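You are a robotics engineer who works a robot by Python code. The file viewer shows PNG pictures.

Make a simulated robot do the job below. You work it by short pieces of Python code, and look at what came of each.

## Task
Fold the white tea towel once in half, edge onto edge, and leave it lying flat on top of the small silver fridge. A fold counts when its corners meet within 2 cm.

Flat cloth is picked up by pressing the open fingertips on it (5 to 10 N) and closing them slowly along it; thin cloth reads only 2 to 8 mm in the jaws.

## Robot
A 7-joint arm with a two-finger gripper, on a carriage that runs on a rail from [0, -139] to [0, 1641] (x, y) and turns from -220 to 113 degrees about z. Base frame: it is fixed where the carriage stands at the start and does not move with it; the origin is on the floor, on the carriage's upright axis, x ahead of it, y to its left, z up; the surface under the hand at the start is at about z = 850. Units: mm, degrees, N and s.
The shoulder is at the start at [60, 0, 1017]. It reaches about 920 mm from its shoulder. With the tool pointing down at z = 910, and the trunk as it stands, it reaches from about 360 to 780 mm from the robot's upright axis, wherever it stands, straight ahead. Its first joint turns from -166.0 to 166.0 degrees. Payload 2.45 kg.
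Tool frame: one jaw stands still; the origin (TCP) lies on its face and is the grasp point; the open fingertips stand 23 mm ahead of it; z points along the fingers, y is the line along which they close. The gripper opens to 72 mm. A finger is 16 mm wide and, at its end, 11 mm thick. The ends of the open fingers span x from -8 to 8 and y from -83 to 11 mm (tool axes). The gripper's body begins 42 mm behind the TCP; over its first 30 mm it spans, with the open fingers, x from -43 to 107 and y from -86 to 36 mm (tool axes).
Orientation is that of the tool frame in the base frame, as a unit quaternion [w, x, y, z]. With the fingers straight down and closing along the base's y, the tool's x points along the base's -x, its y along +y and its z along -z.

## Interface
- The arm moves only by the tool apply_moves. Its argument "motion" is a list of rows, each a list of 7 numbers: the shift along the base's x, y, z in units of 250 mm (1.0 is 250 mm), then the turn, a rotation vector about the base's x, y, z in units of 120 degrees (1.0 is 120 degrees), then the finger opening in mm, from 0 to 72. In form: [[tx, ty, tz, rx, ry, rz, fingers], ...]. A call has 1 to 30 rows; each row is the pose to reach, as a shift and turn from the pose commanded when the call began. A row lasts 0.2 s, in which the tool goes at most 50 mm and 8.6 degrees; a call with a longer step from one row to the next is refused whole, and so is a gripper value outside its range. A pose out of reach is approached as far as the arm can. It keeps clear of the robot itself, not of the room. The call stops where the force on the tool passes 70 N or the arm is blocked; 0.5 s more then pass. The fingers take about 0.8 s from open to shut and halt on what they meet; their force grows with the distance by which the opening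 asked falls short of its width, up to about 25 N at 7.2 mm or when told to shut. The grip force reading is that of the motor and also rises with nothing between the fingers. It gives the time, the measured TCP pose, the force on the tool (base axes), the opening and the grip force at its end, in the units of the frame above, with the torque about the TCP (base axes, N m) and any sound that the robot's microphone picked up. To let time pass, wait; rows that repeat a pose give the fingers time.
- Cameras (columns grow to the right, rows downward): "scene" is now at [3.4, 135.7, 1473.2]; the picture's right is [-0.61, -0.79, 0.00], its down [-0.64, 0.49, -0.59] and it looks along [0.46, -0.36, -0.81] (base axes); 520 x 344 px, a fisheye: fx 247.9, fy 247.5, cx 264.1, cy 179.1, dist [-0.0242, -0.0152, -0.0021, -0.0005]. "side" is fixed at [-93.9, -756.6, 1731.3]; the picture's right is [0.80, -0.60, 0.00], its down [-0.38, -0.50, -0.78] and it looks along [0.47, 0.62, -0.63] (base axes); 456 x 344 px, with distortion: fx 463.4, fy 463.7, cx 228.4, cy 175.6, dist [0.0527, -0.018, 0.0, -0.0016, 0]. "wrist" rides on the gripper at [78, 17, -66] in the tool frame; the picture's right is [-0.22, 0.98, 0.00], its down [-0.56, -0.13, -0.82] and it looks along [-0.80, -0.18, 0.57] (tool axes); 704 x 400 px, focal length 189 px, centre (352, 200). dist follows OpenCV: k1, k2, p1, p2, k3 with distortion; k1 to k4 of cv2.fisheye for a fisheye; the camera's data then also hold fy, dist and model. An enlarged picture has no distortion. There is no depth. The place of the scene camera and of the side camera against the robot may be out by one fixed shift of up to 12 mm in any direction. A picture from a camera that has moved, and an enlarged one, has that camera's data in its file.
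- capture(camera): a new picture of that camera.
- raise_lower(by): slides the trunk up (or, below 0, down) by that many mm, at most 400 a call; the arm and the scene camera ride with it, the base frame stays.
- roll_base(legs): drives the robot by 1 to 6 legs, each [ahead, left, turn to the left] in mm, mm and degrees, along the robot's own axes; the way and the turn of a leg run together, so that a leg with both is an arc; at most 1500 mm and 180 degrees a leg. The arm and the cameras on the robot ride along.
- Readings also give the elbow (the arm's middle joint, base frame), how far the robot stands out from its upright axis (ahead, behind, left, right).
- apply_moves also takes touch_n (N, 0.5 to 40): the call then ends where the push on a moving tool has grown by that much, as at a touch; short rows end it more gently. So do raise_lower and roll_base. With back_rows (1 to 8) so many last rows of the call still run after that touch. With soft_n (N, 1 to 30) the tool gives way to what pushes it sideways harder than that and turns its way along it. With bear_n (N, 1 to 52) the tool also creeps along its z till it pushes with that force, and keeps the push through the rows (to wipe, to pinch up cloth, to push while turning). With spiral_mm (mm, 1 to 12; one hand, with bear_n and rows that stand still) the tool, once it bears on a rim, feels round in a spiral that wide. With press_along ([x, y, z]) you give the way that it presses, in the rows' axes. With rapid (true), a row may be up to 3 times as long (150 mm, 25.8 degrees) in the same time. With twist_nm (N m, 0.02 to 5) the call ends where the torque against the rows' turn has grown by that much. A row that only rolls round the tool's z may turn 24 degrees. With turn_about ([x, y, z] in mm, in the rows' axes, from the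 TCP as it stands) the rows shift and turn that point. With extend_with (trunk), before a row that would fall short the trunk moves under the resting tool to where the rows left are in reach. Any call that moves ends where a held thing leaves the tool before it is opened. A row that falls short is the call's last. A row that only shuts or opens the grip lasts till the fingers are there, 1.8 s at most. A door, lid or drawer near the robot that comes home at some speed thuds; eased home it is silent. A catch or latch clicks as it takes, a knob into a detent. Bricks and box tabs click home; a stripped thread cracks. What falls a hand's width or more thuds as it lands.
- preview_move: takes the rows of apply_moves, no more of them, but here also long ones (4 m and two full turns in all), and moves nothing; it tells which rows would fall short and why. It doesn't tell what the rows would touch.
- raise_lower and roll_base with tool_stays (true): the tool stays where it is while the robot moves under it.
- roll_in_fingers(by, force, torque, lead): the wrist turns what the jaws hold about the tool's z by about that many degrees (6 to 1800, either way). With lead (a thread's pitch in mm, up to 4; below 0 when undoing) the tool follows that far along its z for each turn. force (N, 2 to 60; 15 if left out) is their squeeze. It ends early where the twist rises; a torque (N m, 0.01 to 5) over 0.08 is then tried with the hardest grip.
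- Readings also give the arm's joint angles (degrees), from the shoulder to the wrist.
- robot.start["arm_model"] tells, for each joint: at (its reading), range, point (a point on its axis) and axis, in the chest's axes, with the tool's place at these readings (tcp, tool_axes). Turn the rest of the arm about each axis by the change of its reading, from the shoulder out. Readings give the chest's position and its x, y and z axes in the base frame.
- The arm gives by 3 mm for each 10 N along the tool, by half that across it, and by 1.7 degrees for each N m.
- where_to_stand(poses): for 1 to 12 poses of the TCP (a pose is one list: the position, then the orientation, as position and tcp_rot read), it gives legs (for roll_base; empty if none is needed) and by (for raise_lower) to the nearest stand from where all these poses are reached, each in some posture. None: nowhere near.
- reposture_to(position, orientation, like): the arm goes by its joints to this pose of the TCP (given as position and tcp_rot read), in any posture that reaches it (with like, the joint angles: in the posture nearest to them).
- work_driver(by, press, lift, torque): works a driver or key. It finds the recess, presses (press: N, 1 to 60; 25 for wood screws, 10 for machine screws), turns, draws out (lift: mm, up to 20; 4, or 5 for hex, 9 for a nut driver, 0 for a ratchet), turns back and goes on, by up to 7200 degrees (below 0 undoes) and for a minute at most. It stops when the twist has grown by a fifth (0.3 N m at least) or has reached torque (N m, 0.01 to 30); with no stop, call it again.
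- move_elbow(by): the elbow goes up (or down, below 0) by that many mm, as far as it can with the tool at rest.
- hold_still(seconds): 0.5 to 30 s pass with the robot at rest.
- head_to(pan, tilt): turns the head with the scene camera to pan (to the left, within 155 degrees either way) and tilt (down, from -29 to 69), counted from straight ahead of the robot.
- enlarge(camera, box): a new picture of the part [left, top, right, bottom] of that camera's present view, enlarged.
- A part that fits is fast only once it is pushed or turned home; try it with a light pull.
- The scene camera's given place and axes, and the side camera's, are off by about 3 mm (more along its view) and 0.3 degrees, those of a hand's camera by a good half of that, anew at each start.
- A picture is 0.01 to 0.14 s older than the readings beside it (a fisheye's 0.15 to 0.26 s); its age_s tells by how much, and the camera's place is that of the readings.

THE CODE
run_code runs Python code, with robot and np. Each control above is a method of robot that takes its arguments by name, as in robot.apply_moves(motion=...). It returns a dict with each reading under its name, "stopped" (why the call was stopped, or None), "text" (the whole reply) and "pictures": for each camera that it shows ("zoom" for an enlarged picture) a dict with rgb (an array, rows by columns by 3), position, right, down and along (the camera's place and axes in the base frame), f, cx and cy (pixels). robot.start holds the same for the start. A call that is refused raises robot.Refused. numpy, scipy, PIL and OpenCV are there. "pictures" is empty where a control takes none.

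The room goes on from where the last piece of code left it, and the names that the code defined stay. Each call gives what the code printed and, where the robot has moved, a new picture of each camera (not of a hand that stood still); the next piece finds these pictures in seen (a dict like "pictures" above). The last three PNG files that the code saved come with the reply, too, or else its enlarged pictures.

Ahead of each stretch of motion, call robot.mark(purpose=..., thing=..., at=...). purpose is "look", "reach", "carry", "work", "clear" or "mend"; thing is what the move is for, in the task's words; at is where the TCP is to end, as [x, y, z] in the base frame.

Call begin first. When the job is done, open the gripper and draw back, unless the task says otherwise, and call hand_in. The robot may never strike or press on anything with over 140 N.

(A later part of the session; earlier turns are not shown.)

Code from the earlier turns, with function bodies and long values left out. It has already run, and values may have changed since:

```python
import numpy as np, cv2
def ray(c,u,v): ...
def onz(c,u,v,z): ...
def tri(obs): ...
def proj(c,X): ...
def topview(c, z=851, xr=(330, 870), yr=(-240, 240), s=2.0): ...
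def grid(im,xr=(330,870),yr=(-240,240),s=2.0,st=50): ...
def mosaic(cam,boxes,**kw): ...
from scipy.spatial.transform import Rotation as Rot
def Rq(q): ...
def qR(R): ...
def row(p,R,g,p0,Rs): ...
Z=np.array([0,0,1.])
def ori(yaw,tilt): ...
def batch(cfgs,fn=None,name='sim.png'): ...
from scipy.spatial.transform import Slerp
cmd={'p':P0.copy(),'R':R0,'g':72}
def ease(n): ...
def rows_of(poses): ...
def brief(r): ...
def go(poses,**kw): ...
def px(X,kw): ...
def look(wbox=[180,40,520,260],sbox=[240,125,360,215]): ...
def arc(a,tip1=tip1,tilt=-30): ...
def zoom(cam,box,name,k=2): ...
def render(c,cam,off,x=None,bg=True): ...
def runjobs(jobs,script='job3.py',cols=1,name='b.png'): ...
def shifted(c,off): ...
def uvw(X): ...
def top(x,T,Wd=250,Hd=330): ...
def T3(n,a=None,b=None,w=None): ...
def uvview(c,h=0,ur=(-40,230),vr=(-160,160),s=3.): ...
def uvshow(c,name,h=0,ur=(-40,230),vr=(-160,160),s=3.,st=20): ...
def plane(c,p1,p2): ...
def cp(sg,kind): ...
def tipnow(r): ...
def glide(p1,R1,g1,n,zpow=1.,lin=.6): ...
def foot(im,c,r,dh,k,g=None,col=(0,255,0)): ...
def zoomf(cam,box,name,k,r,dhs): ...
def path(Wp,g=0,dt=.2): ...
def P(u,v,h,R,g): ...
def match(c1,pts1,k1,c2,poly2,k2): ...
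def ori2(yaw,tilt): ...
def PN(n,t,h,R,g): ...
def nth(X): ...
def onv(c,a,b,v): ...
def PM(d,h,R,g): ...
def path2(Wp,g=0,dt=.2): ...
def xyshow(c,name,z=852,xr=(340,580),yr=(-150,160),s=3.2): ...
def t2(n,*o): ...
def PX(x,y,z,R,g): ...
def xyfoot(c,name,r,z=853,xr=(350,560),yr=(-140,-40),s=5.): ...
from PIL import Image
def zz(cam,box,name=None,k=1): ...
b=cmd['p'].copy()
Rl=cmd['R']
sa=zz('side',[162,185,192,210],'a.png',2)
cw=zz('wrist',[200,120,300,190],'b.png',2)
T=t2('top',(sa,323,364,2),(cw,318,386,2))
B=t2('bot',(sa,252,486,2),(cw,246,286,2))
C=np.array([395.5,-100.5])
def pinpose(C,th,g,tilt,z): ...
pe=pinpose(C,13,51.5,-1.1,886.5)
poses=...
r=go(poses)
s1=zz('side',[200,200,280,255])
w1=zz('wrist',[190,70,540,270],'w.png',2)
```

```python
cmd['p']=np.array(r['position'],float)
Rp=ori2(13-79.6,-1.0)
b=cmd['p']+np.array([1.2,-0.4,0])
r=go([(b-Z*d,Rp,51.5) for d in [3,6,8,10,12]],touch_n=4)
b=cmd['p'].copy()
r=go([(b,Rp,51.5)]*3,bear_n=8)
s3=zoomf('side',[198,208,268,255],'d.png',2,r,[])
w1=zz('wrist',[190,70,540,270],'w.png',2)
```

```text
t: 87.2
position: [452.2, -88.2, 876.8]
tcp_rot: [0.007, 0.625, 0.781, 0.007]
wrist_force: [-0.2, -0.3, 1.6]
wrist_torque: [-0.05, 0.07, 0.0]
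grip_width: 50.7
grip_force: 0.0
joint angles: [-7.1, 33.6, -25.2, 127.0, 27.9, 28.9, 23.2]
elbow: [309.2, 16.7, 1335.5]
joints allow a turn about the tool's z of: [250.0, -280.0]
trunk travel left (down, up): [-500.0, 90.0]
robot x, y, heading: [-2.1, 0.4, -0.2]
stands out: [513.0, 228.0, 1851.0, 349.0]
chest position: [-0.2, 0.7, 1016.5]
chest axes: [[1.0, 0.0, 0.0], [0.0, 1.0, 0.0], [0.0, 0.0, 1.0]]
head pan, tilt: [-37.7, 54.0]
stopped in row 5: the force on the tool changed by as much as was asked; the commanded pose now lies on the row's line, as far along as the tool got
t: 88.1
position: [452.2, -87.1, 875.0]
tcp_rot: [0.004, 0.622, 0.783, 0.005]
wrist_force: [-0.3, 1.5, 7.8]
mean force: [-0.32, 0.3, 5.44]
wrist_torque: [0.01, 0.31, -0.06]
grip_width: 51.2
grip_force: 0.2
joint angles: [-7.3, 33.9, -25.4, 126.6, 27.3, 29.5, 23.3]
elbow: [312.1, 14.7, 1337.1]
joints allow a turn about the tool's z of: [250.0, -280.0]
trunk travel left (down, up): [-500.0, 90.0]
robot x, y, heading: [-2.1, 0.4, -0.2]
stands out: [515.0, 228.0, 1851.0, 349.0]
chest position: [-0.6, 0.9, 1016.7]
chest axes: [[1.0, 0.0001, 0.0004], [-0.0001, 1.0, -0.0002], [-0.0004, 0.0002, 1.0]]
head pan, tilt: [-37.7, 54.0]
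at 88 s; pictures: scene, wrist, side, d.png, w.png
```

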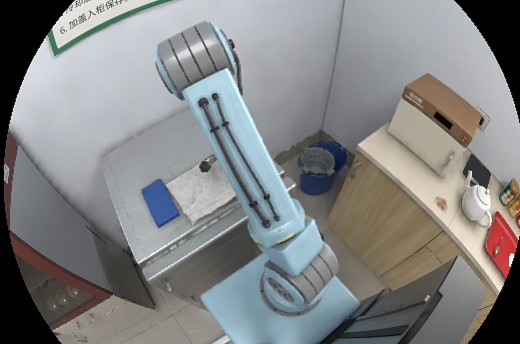

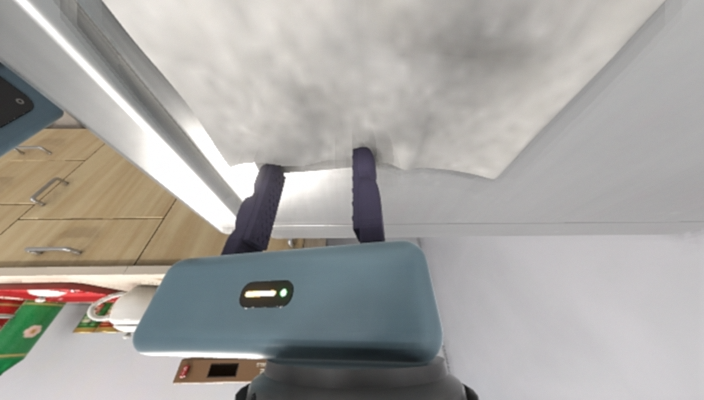

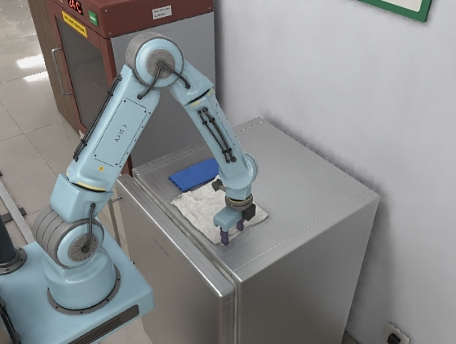

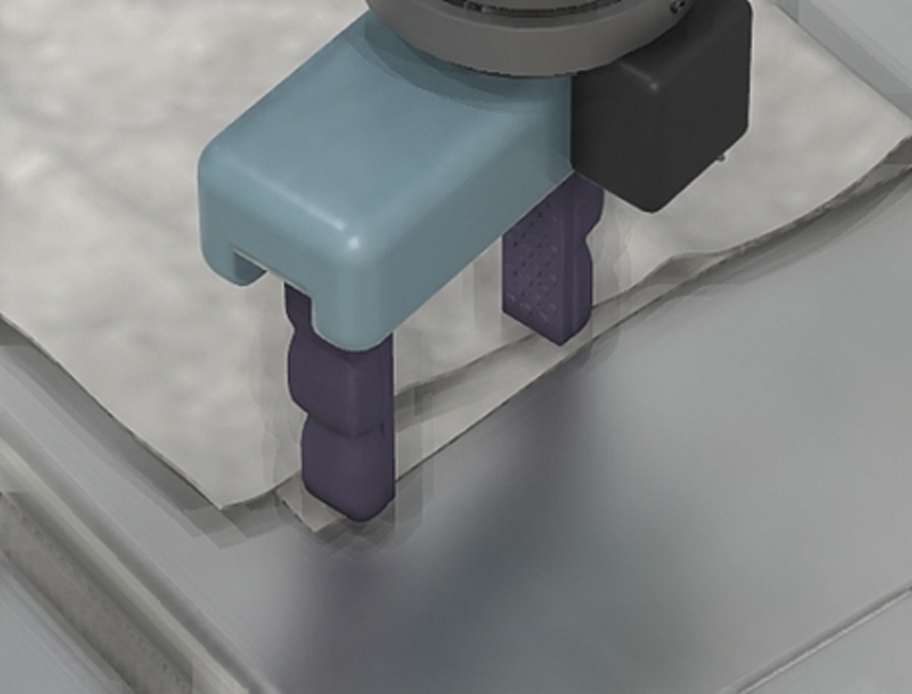

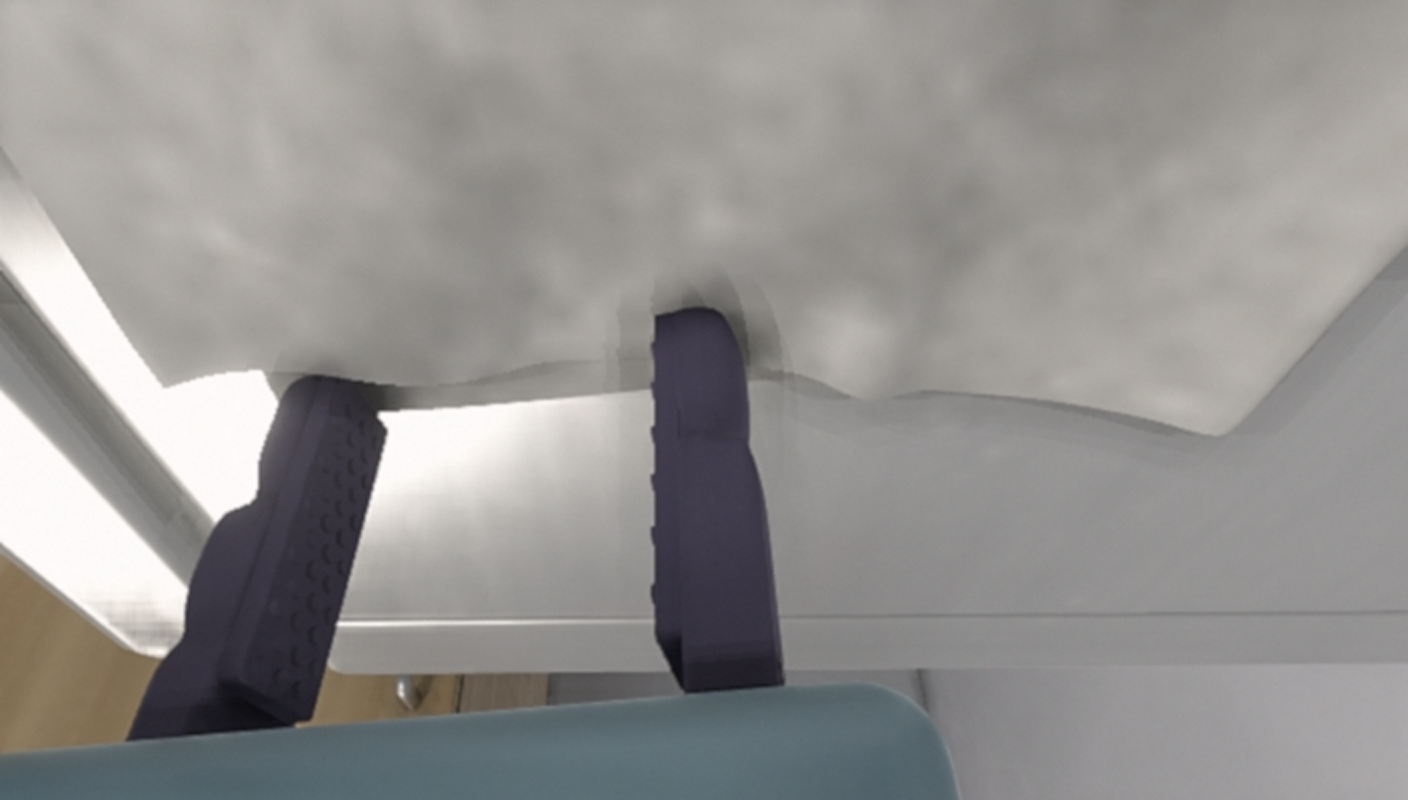

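```python
b=cmd['p'].copy()
d13=np.array([np.cos(np.radians(13)),np.sin(np.radians(13))])
C=b[:2]-57*d13
gs=[51.5,51.5,55.6,59.7,63.8,67.9,72,72]
hs=[51.5,55.6,59.7,63.8,67.9,72,72,72]
poses=[]
for g,h in zip(gs,hs):
    q=(h-51.5)/20.5
    th=np.degrees(np.arcsin((14.06-0.7*q)/(h+11)))
    p,R,_=pinpose(C,th,h,-0.95-0.08*q,b[2]);poses.append((p,R,g))
robot.mark(purpose='work',thing='right edge of the white tea towel',at=[float(v) for v in poses[-1][0]])
r=go(poses,bear_n=8)
s3=zoomf('side',[198,203,278,255],'d.png',2,r,[])
w1=zz('wrist',[190,70,540,270],'w.png',2)
```

```text
t: 89.8
position: [474.0, -88.2, 875.9]
tcp_rot: [0.004, 0.647, 0.762, 0.004]
wrist_force: [0.9, -0.7, 7.9]
mean force: [-0.89, -0.69, 8.16]
wrist_torque: [-0.06, 0.38, 0.09]
grip_width: 71.6
grip_force: 0.0
joint angles: [-9.1, 35.9, -27.4, 122.7, 26.7, 32.9, 27.2]
elbow: [325.9, 21.6, 1324.9]
joints allow a turn about the tool's z of: [240.0, -280.0]
trunk travel left (down, up): [-500.0, 90.0]
robot x, y, heading: [-2.1, 0.4, -0.2]
stands out: [536.0, 228.0, 1851.0, 349.0]
chest position: [-0.4, 0.7, 1016.5]
chest axes: [[1.0, 0.0, 0.0002], [0.0, 1.0, 0.0], [-0.0002, 0.0, 1.0]]
head pan, tilt: [-37.7, 54.0]
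at 90 s; pictures: scene, wrist, side, d.png, w.png
```

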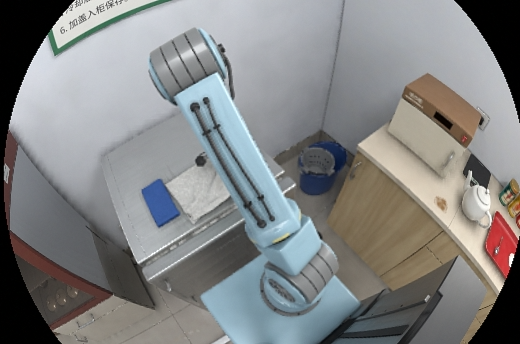

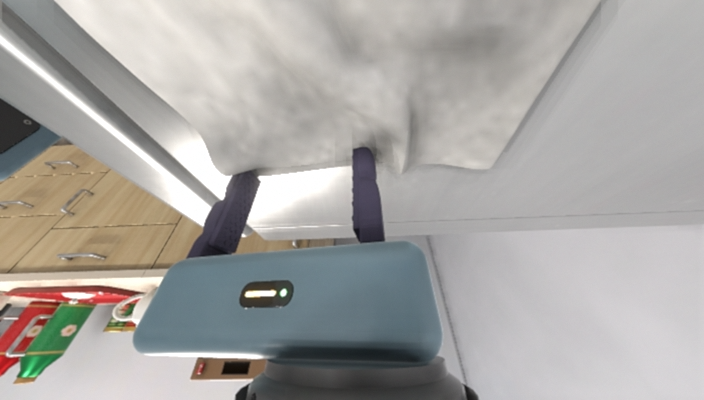

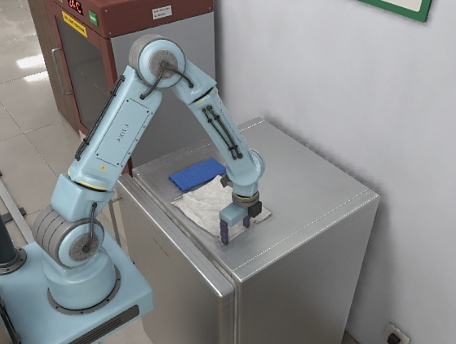

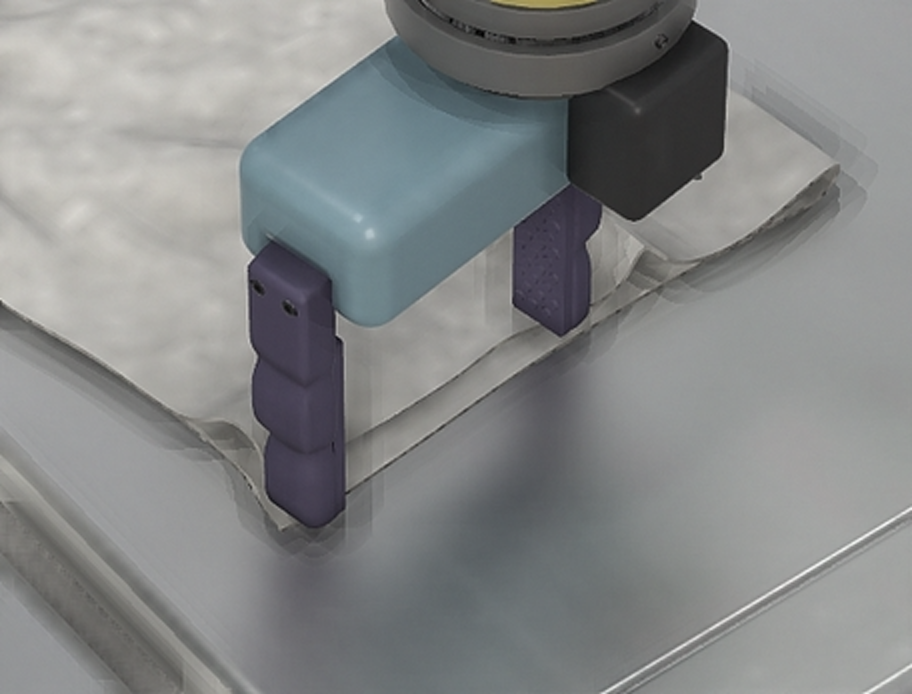

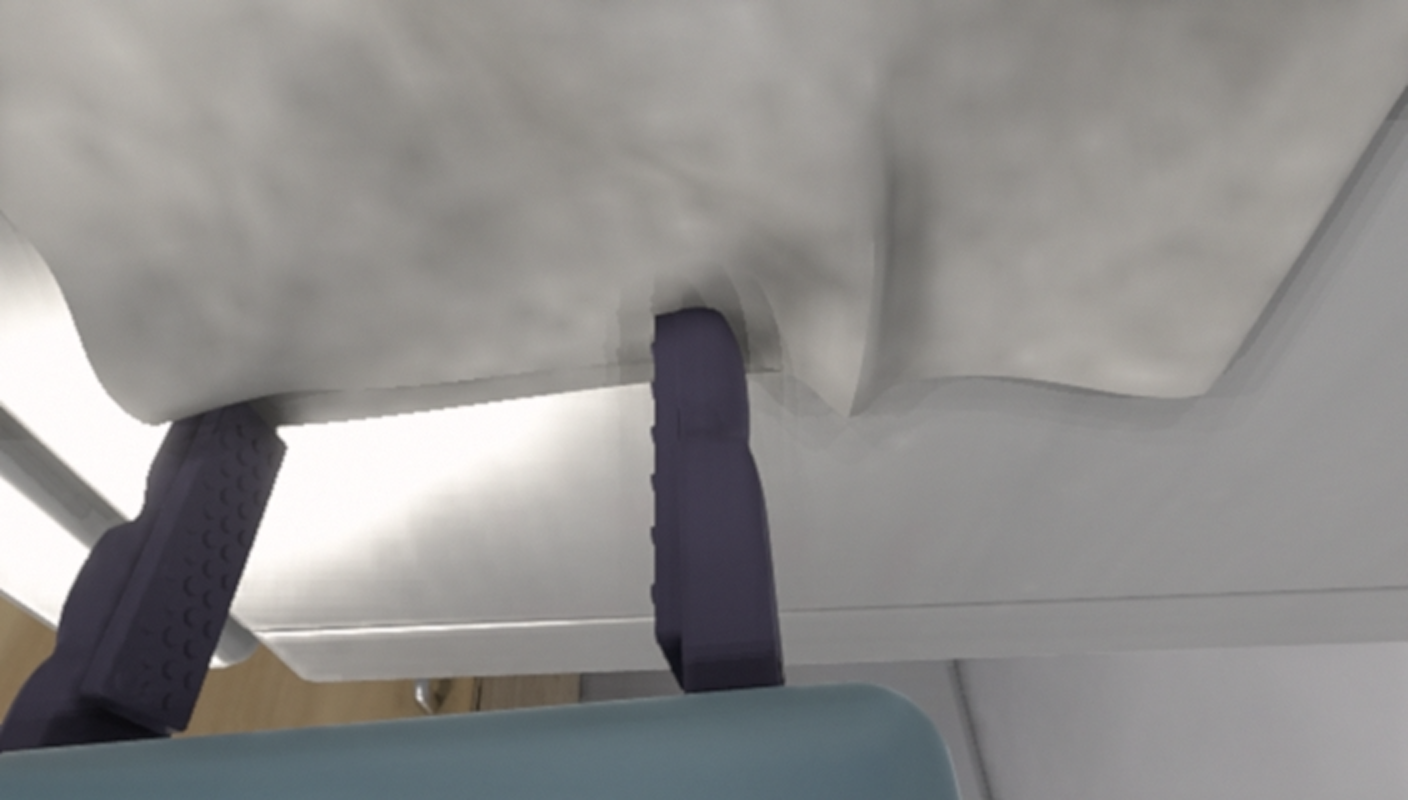

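```python
cs=zz('side',[160,165,290,260],'s.png',2)
s3=zz('side',[208,225,238,250],'a.png',2)
cw=zz('wrist',[190,125,290,195],'b.png',2)
```

```text
at 90 s; pictures: s.png, a.png, b.png
```

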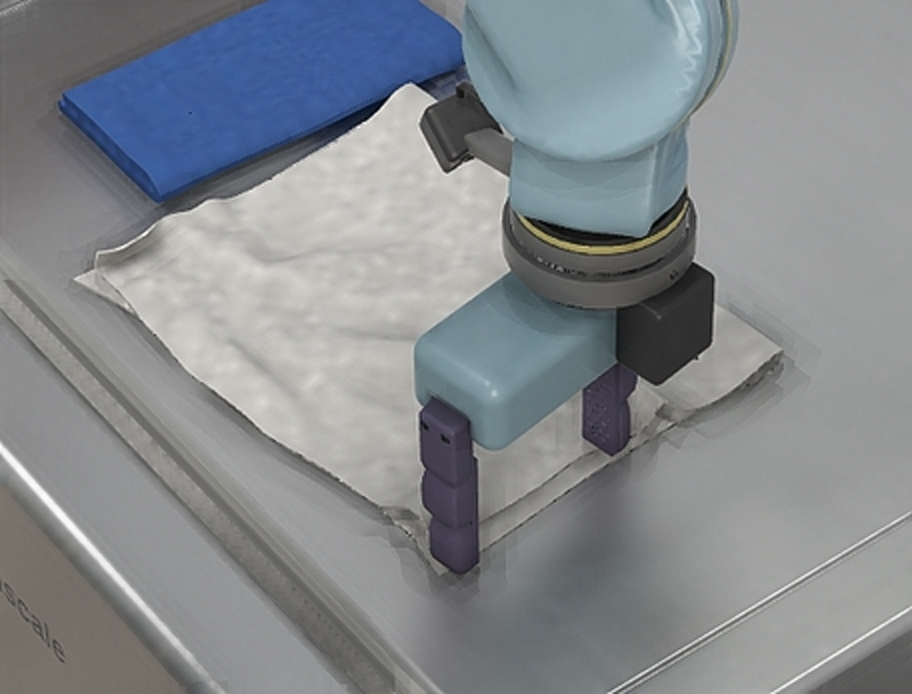

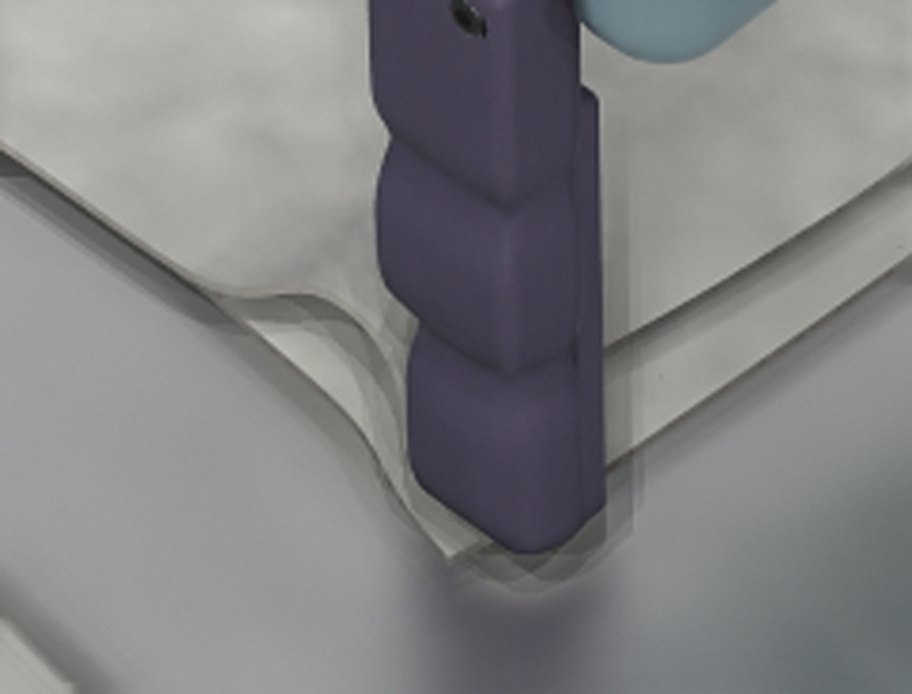

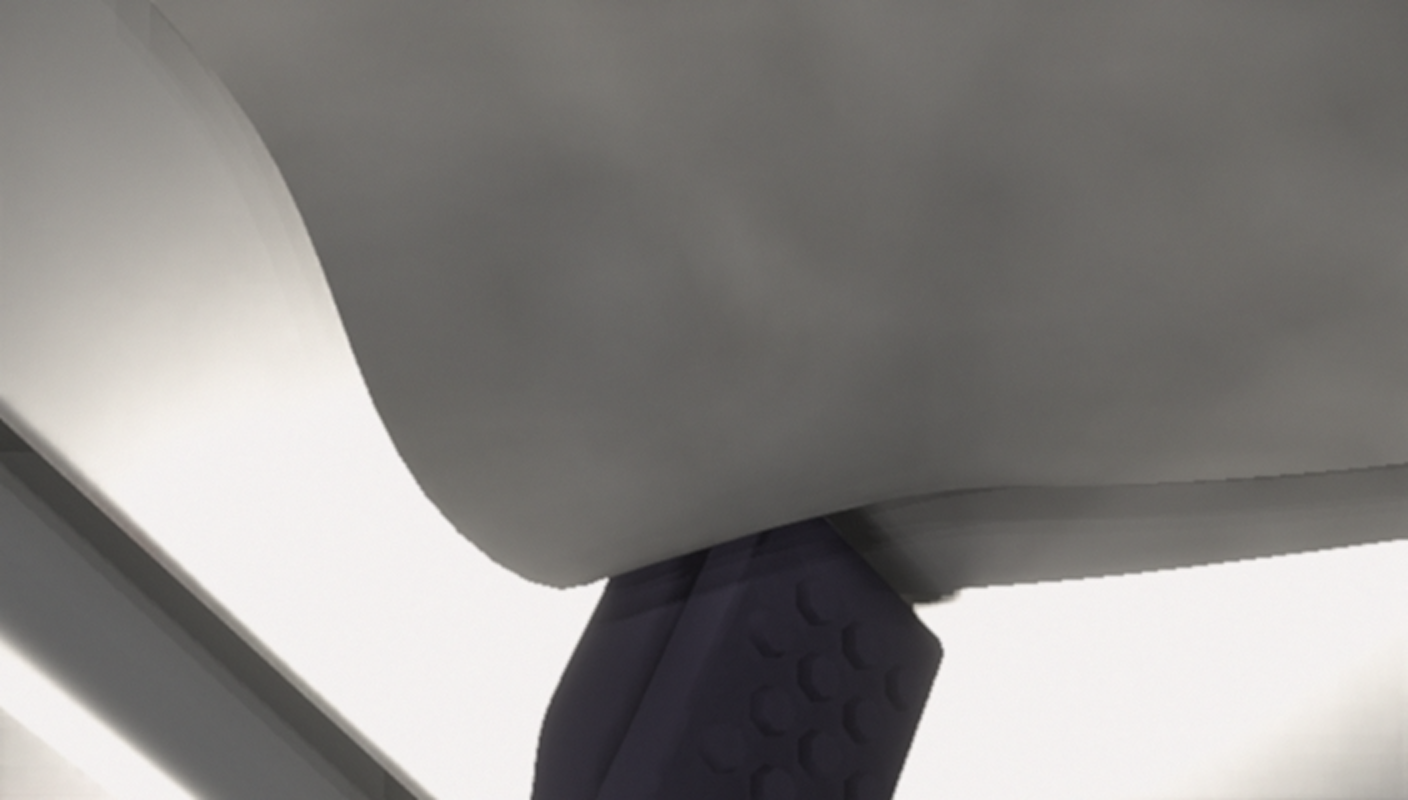

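```python
b=cmd['p'].copy();Rr=cmd['R']
robot.mark(purpose='clear',thing='right edge of the white tea towel',at=[float(b[0]),float(b[1]-7),float(b[2]+27)])
r=go([(b+np.array(d),Rr,72) for d in [(0,0,2.5),(0,-1,6),(0,-4,11),(0,-6,19),(0,-7,27)]])
cs=zz('side',[160,165,290,260],'s.png',2)
s3=zz('side',[208,225,238,250],'a.png',2)
cw=zz('wrist',[190,70,540,270],'w.png',2)
```

```text
t: 91.3
position: [475.0, -96.6, 900.7]
tcp_rot: [0.008, 0.648, 0.762, 0.008]
wrist_force: [0.5, -0.5, 0.3]
wrist_torque: [0.0, -0.03, 0.0]
grip_width: 72.0
grip_force: 0.1
joint angles: [-10.0, 33.2, -29.8, 121.9, 23.1, 36.5, 27.7]
elbow: [310.5, 25.9, 1338.8]
joints allow a turn about the tool's z of: [250.0, -280.0]
trunk travel left (down, up): [-500.0, 90.0]
robot x, y, heading: [-2.1, 0.4, -0.2]
stands out: [536.0, 228.0, 1851.0, 349.0]
chest position: [-0.1, 0.7, 1016.5]
chest axes: [[1.0, 0.0, -0.0002], [0.0, 1.0, 0.0], [0.0002, 0.0, 1.0]]
head pan, tilt: [-37.7, 54.0]
at 91 s; pictures: scene, wrist, side, s.png, a.png, w.png
```

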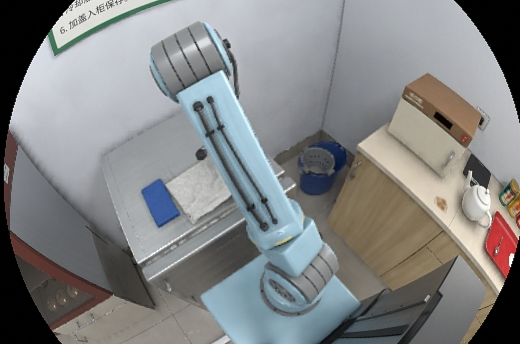

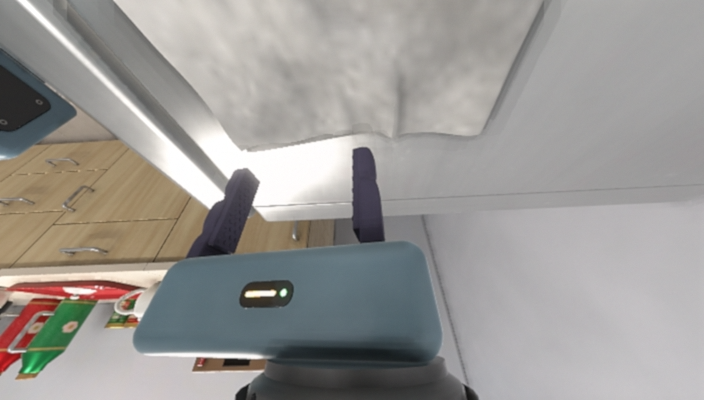

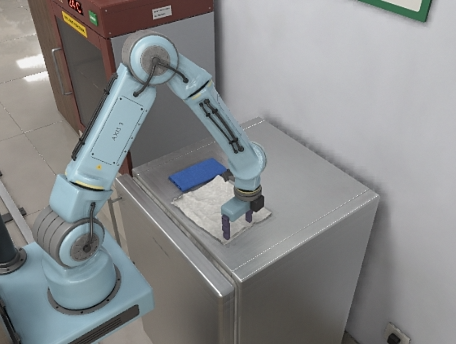

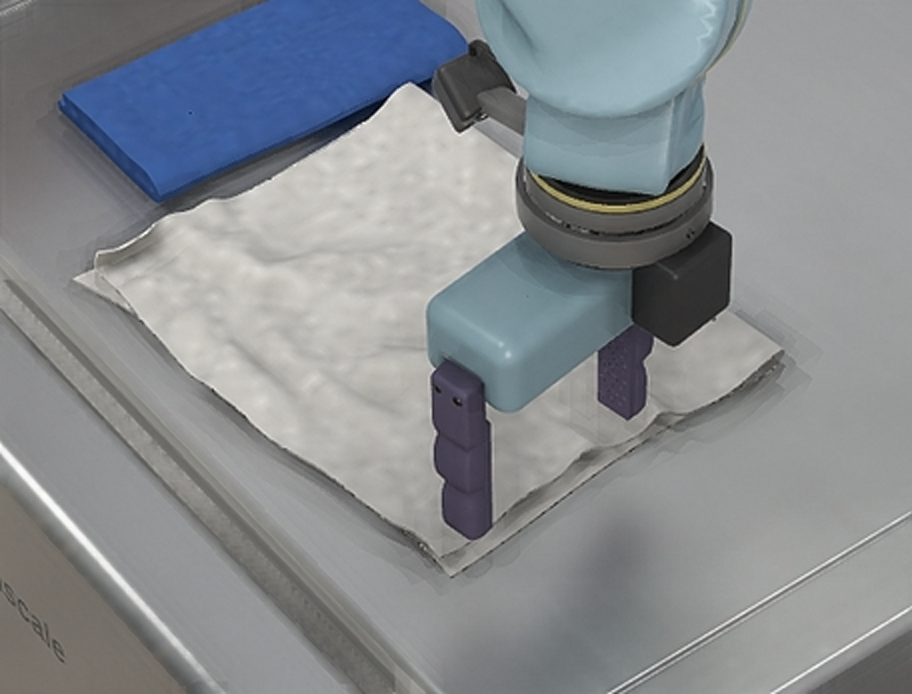

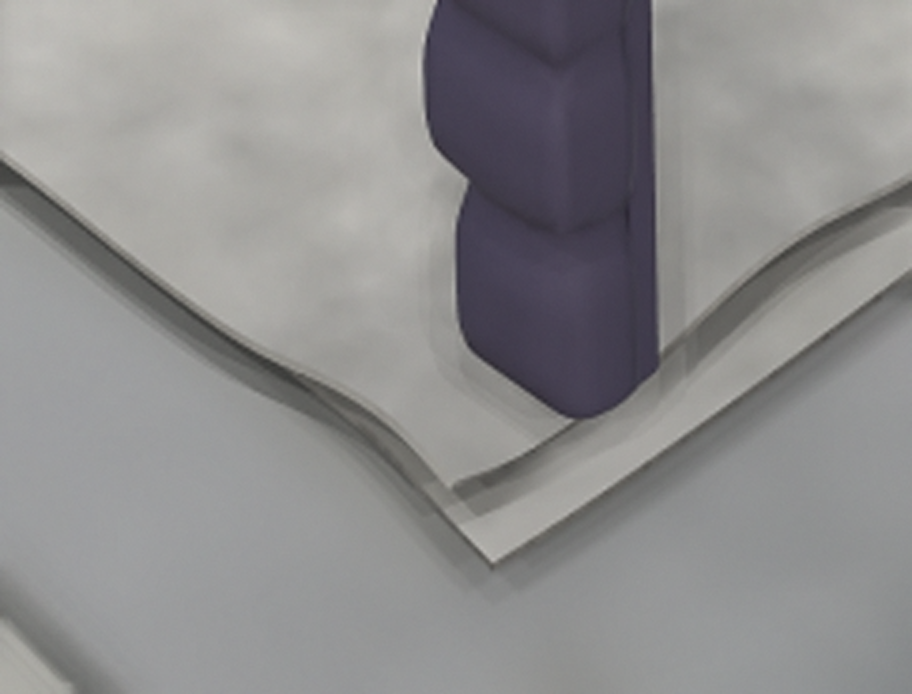

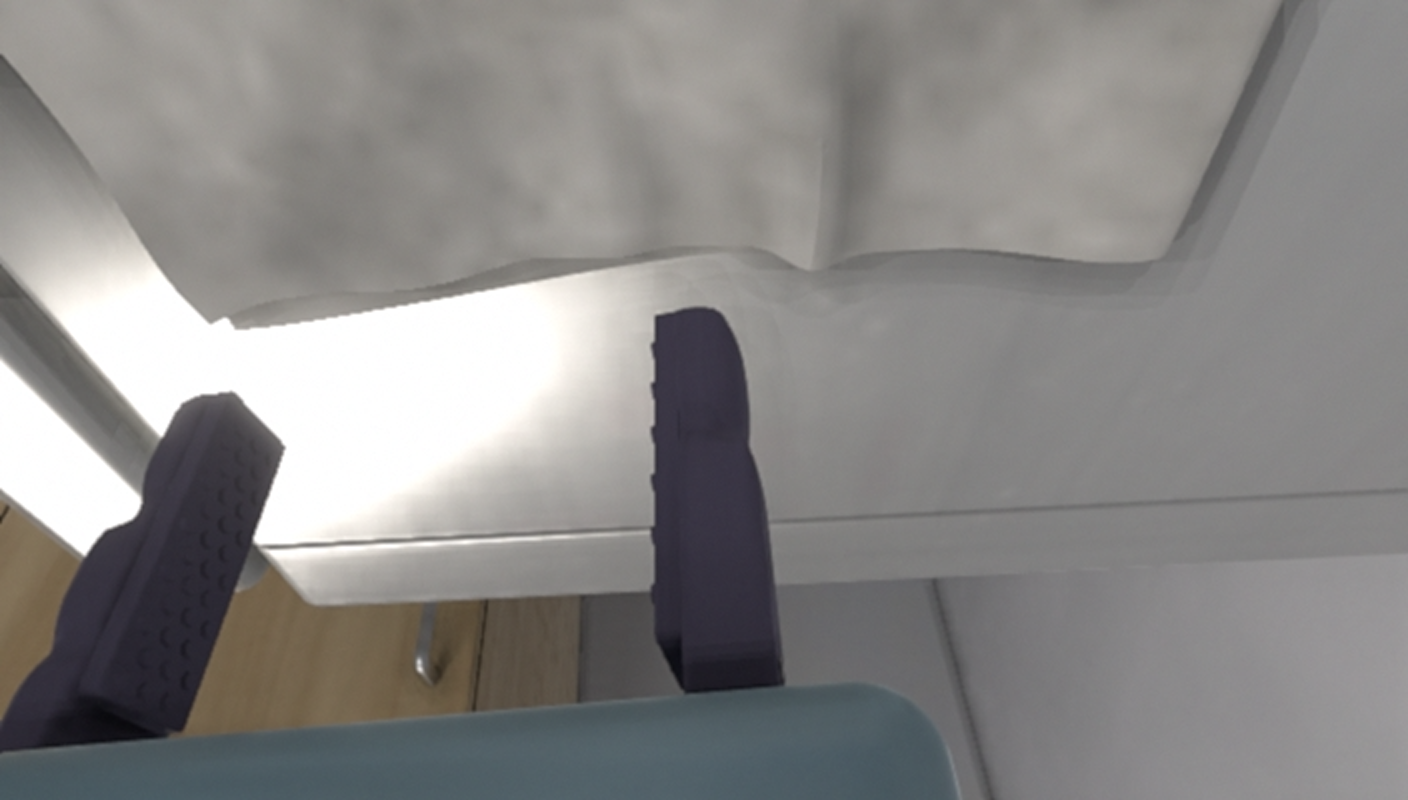

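```python
T=t2('top R',(s3,452,485,2),(cw,210,323,2));B=t2('bot R',(s3,493,563,2),(cw,237,329,2))
print(T-B,np.linalg.norm(T-B))
sa=zz('side',[162,185,192,210],'a.png',2)
sb=zz('scene',[178,205,203,230],'b.png',1.7)
s4=zz('side',[238,205,278,237],'c.png',2)
```

```text
top R [ 394.4 -100.7  855.7] [1.4, 1.4]
bot R [ 394.6 -106.6  850.4] [1.4, 1.4]
[-0.2  6.   5.4] 8.032254162985229
at 91 s; pictures: a.png, b.png, c.png
```

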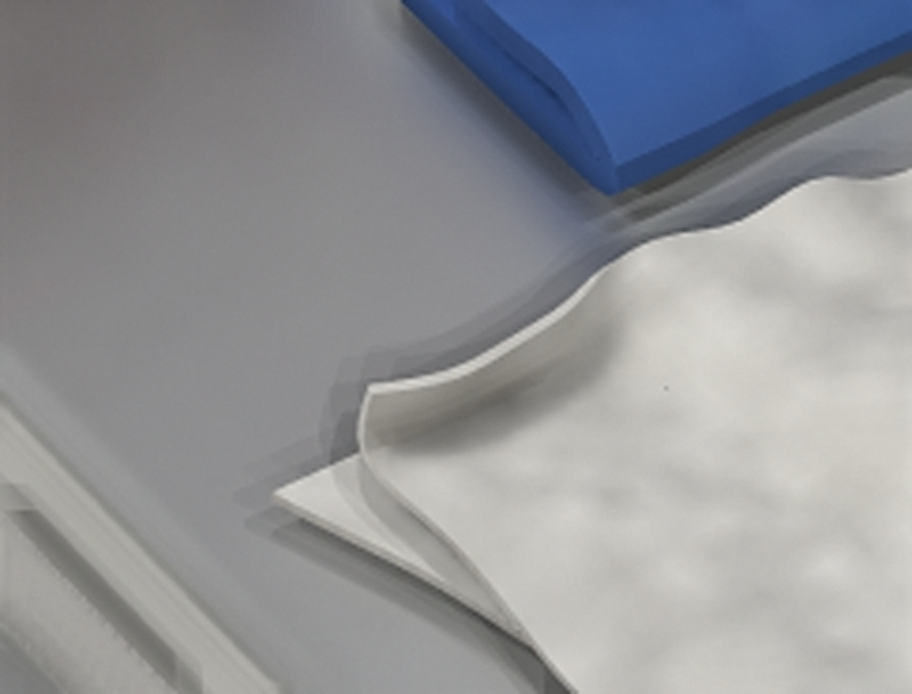

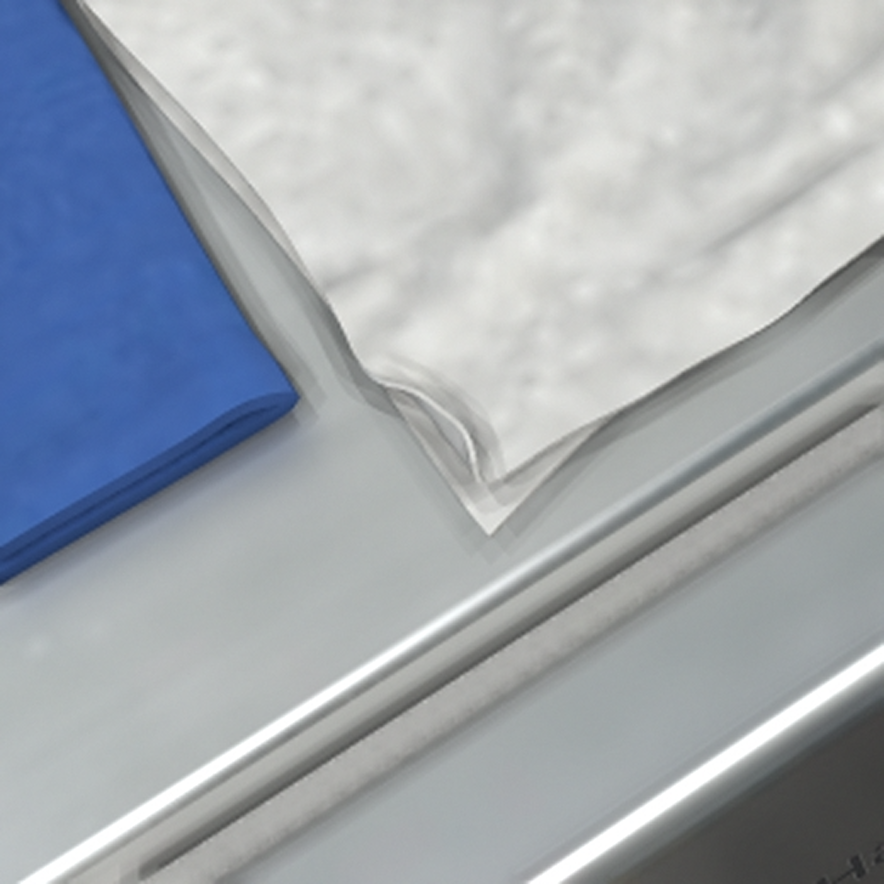

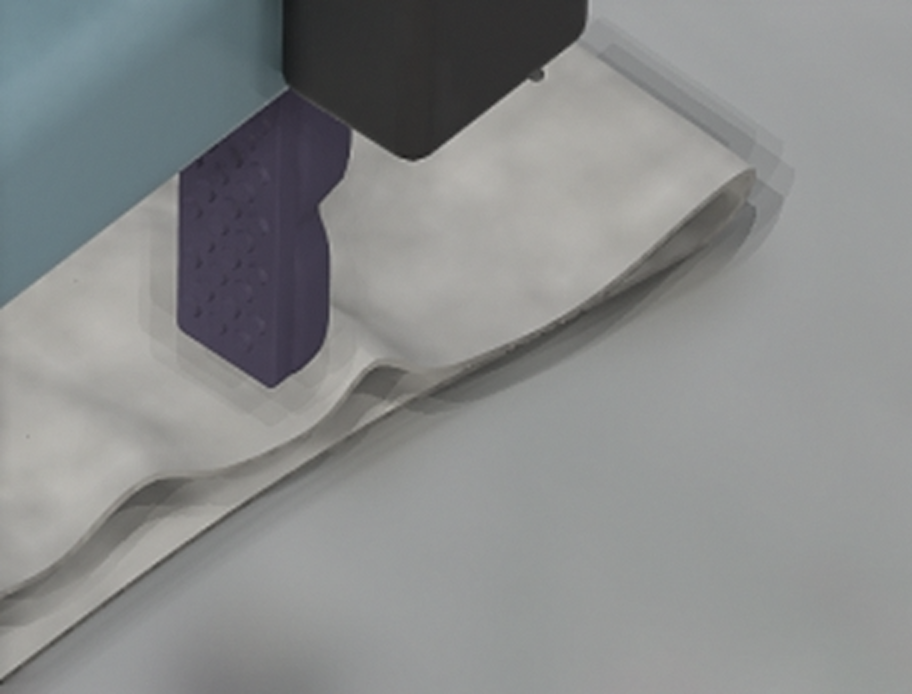

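```python
T=t2('top L',(sa,371,388,2),(sb,484,480,1.7));B=t2('bot L',(sa,273,493,2),(sb,490,534,1.7))
print(T-B,np.linalg.norm(T-B))
t2('ruck R',(s4,378,361,2),(cw,812,269,2));t2('crease R',(s4,748,170,2),(cw,1160,260,2))
sc=zz('scene',[160,155,235,230],'b.png',1.7)
s5=zz('side',[203,168,233,192],'c.png',2)
```

```text
top L [375.2 108.4 863.2] [2.3, 2.3]
bot L [367.1 112.7 852.6] [0.0, 0.0]
[ 8.1 -4.3 10.6] 14.018701521499745
ruck R [501.8 -94.2 860.9] [0.2, 0.2]
crease R [559.1 -96.7 861.2] [1.0, 1.0]
at 91 s; pictures: b.png, c.png
```

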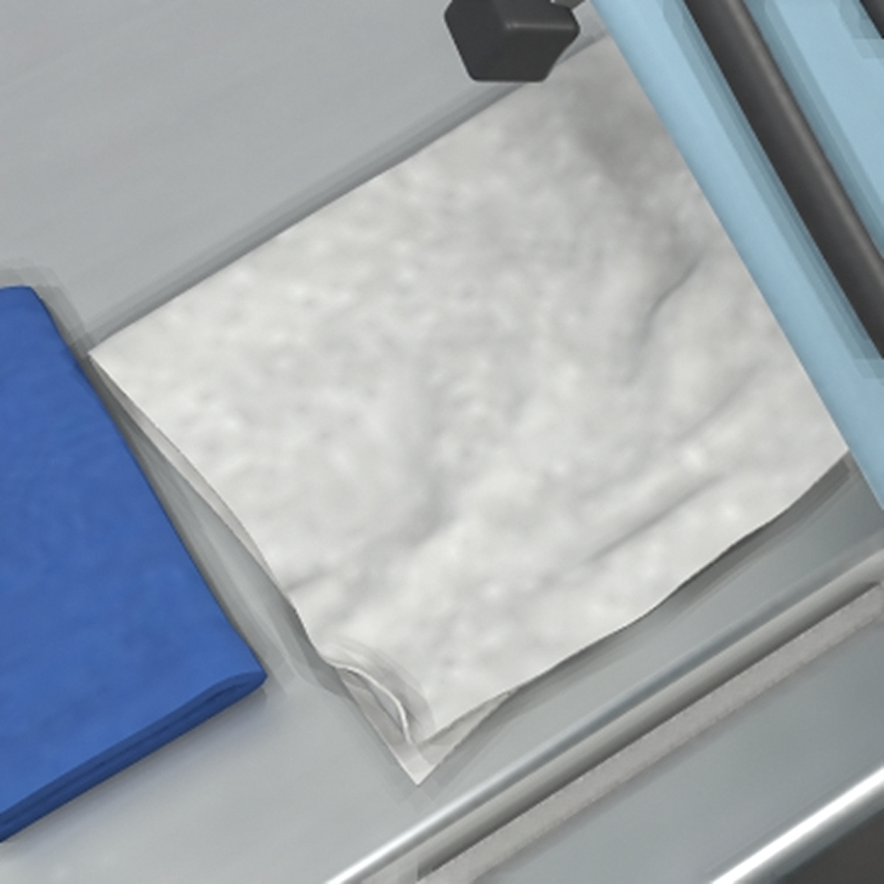

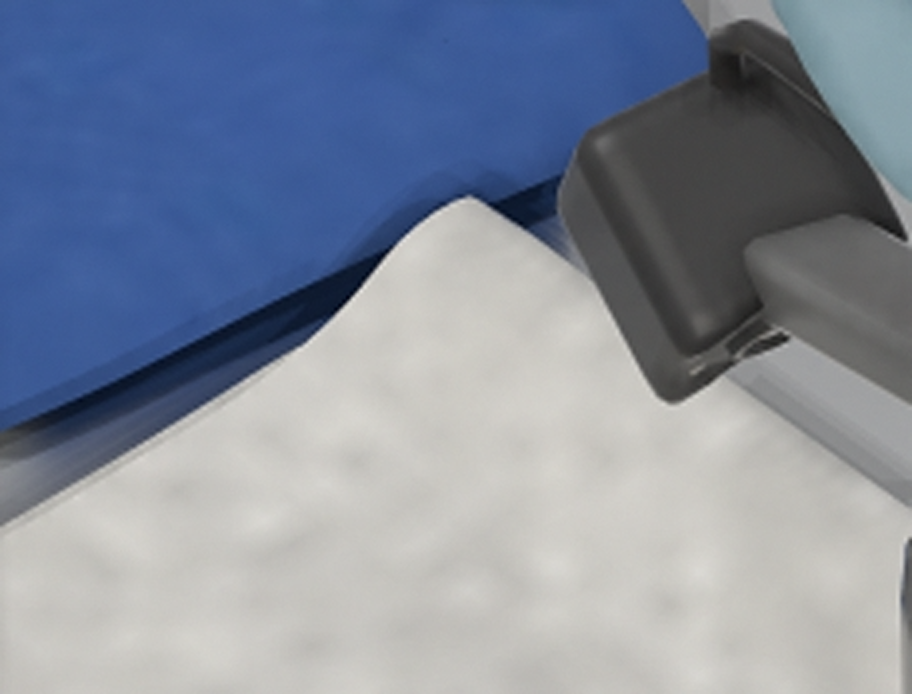

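```python
for q in [(484,480),(478,465),(474,452),(470,445)]:
    T=t2('top L',(sa,371,388,2),(sb,q[0],q[1],1.7));print(q,T-B,np.linalg.norm(T-B))
t2('crease L',(s5,468,197,2),(sc,90,354,1.7))
sb2=zz('scene',[186,213,196,223])
im=cv2.resize(sb2['rgb'],None,fx=1.7,fy=1.7,interpolation=cv2.INTER_CUBIC)
im=np.clip((im.astype(float)-140)*2.6,0,255).astype(np.uint8)
for z in range(854,870,2):
    u=proj(sb2,onz(sa,371/2,388/2,z))*1.7
    cv2.circle(im,(int(u[0]),int(u[1])),2,(255,0,0),-1);cv2.putText(im,str(z),(int(u[0])+8,int(u[1])-6),0,.35,(255,0,0))
Image.fromarray(im).save('b.png')
```

```text
top L [375.2 108.4 863.2] [2.3, 2.3]
(484, 480) [ 8.1 -4.3 10.6] 14.018701521499745
top L [376.2 107.8 864.7] [0.7, 0.7]
(478, 465) [ 9.1 -4.9 12.1] 15.902067284126256
top L [376.9 107.1 866.2] [0.6, 0.6]
(474, 452) [ 9.8 -5.6 13.5] 17.63068487118906
top L [377.5 107.  866.7] [1.4, 1.4]
(470, 445) [10.5 -5.7 14.1] 18.442979953563476
crease L [541.5 124.1 860. ] [1.5, 1.5]
at 91 s; pictures: b.png
```

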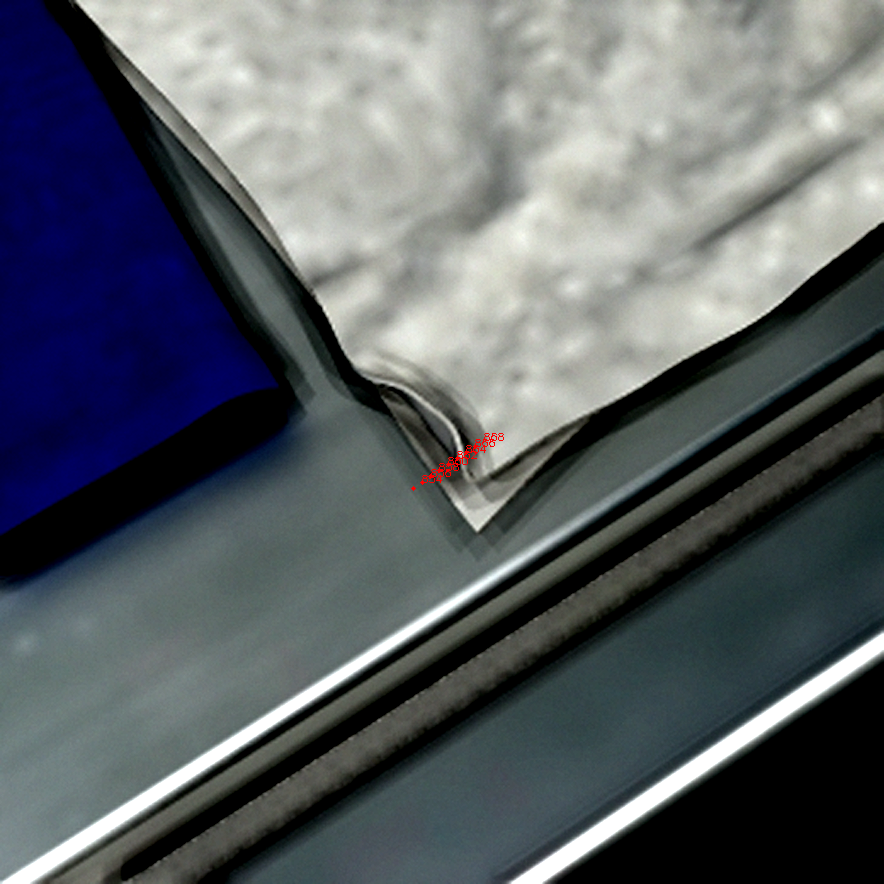

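```python
from scipy.interpolate import interp1d
S=[(371,388),(420,384),(470,368),(520,337),(570,301),(610,265)]
Cc=np.array([(484,480),(478,465),(474,452),(467,438),(455,422),(440,408),(420,395),(400,387),(380,382),(362,365),(345,335),(330,305)],float)
f=interp1d(np.arange(len(Cc)),Cc,axis=0)
for s in S:
    best=None
    for t in np.linspace(0,len(Cc)-1,200):
        q=f(t);p1,d1=ray(sa,s[0]/2,s[1]/2);p2,d2=ray(sb,q[0]/1.7,q[1]/1.7)
        n=np.cross(d1,d2);e=abs((p2-p1)@n)/np.linalg.norm(n)
        if best is None or e<best[0]: best=(e,q,tri([(sa,s[0]/2,s[1]/2),(sb,q[0]/1.7,q[1]/1.7)])[0])
    print(s,best)
Image.fromarray(np.hstack([xyfoot(sa,'',r,z=853,xr=(355,435),yr=(40,135),s=7.),xyfoot(sb,'',r,z=853,xr=(355,435),yr=(40,135),s=7.)])).save('v1.png')
print(ori2(-83-79.6,2).as_matrix())
```

```text
(371, 388) (np.float64(0.06570580937530775), array([475.8, 457.9]), array([376.6, 107.4, 865.5]))
(420, 384) (np.float64(0.04575682850559219), array([469. , 442.1]), array([381.8, 106.8, 863.7]))
(470, 368) (np.float64(0.08369525890920548), array([456.6, 424.1]), array([387.7, 106.8, 862.6]))
(520, 337) (np.float64(0.03689210188255439), array([435. , 404.7]), array([394.6, 108.3, 862.2]))
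(570, 301) (np.float64(0.08801589218512917), array([406.2, 389.5]), array([402.4, 111.3, 860.7]))
(610, 265) (np.float64(0.0062023777537853425), array([375.7, 378. ]), array([409.6, 115. , 859.3]))
[[ 1.   0.1 -0. ]
 [ 0.1 -1.   0. ]
 [ 0.  -0.  -1. ]]
at 91 s; pictures: v1.png
```

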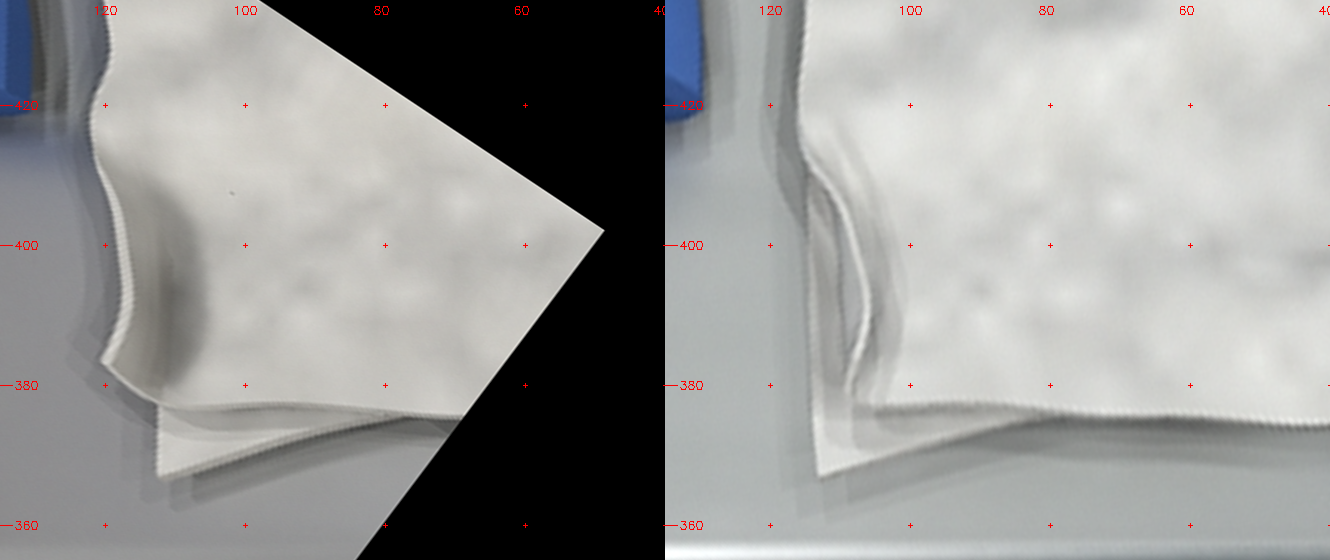

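```python
cmd['p']=np.array(r['position'],float)
Rs=ori2(-83-79.6,2.0)
pe=PX(391.5,63,871,Rs,25)
p0=cmd['p'].copy();sl=Slerp([0,1],Rot.concatenate([cmd['R'],Rs]));n=13;poses=[]
for i in range(1,n+1):
    t=i/n;q=.55*t+.45*t*t*(3-2*t);q=min(q,1.)
    p=p0+(pe[0]-p0)*q;p[2]+=22*np.sin(np.pi*t)
    qr=min(1.,.8*t+.2*t*t*(3-2*t))
    poses.append((p,sl(qr),float(max(25,72-6*i))))
pv=robot.preview_move(motion=rows_of(poses));print(pv['text'])
if 'every row is in reach' in pv['text']:
    robot.mark(purpose='reach',thing='curled left corner of the white tea towel',at=[float(pe[0][0]),float(pe[0][1]),876.])
    r=go(poses)
    w1=zz('wrist',[190,70,480,235],'w.png',2)
    s3=zoomf('side',[162,178,212,216],'d.png',2,r,[0,tipnow(r)[2]-854])
    Image.fromarray(np.hstack([xyfoot(s3,'',r,z=853,xr=(355,435),yr=(40,135),s=7.),xyfoot(w1,'',r,z=853,xr=(355,435),yr=(40,135),s=7.)])).save('v1.png')
```

```text
every row is in reach
t: 94.2
position: [390.2, 64.4, 894.4]
tcp_rot: [-0.017, 0.998, 0.06, -0.002]
wrist_force: [-0.4, 0.2, -0.4]
wrist_torque: [-0.03, -0.04, 0.0]
grip_width: 24.8
grip_force: 0.0
joint angles: [-54.2, 36.3, -55.7, 138.1, 50.0, 42.2, 111.2]
elbow: [232.1, 188.4, 1328.1]
joints allow a turn about the tool's z of: [150.0, -360.0]
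trunk travel left (down, up): [-500.0, 90.0]
robot x, y, heading: [-2.1, 0.4, -0.2]
stands out: [499.0, 228.0, 1851.0, 349.0]
chest position: [-0.2, 0.8, 1016.5]
chest axes: [[1.0, 0.0, 0.0001], [0.0, 1.0, -0.0001], [-0.0001, 0.0001, 1.0]]
head pan, tilt: [-37.7, 54.0]
at 94 s; pictures: scene, wrist, side, w.png, d.png, v1.png
```

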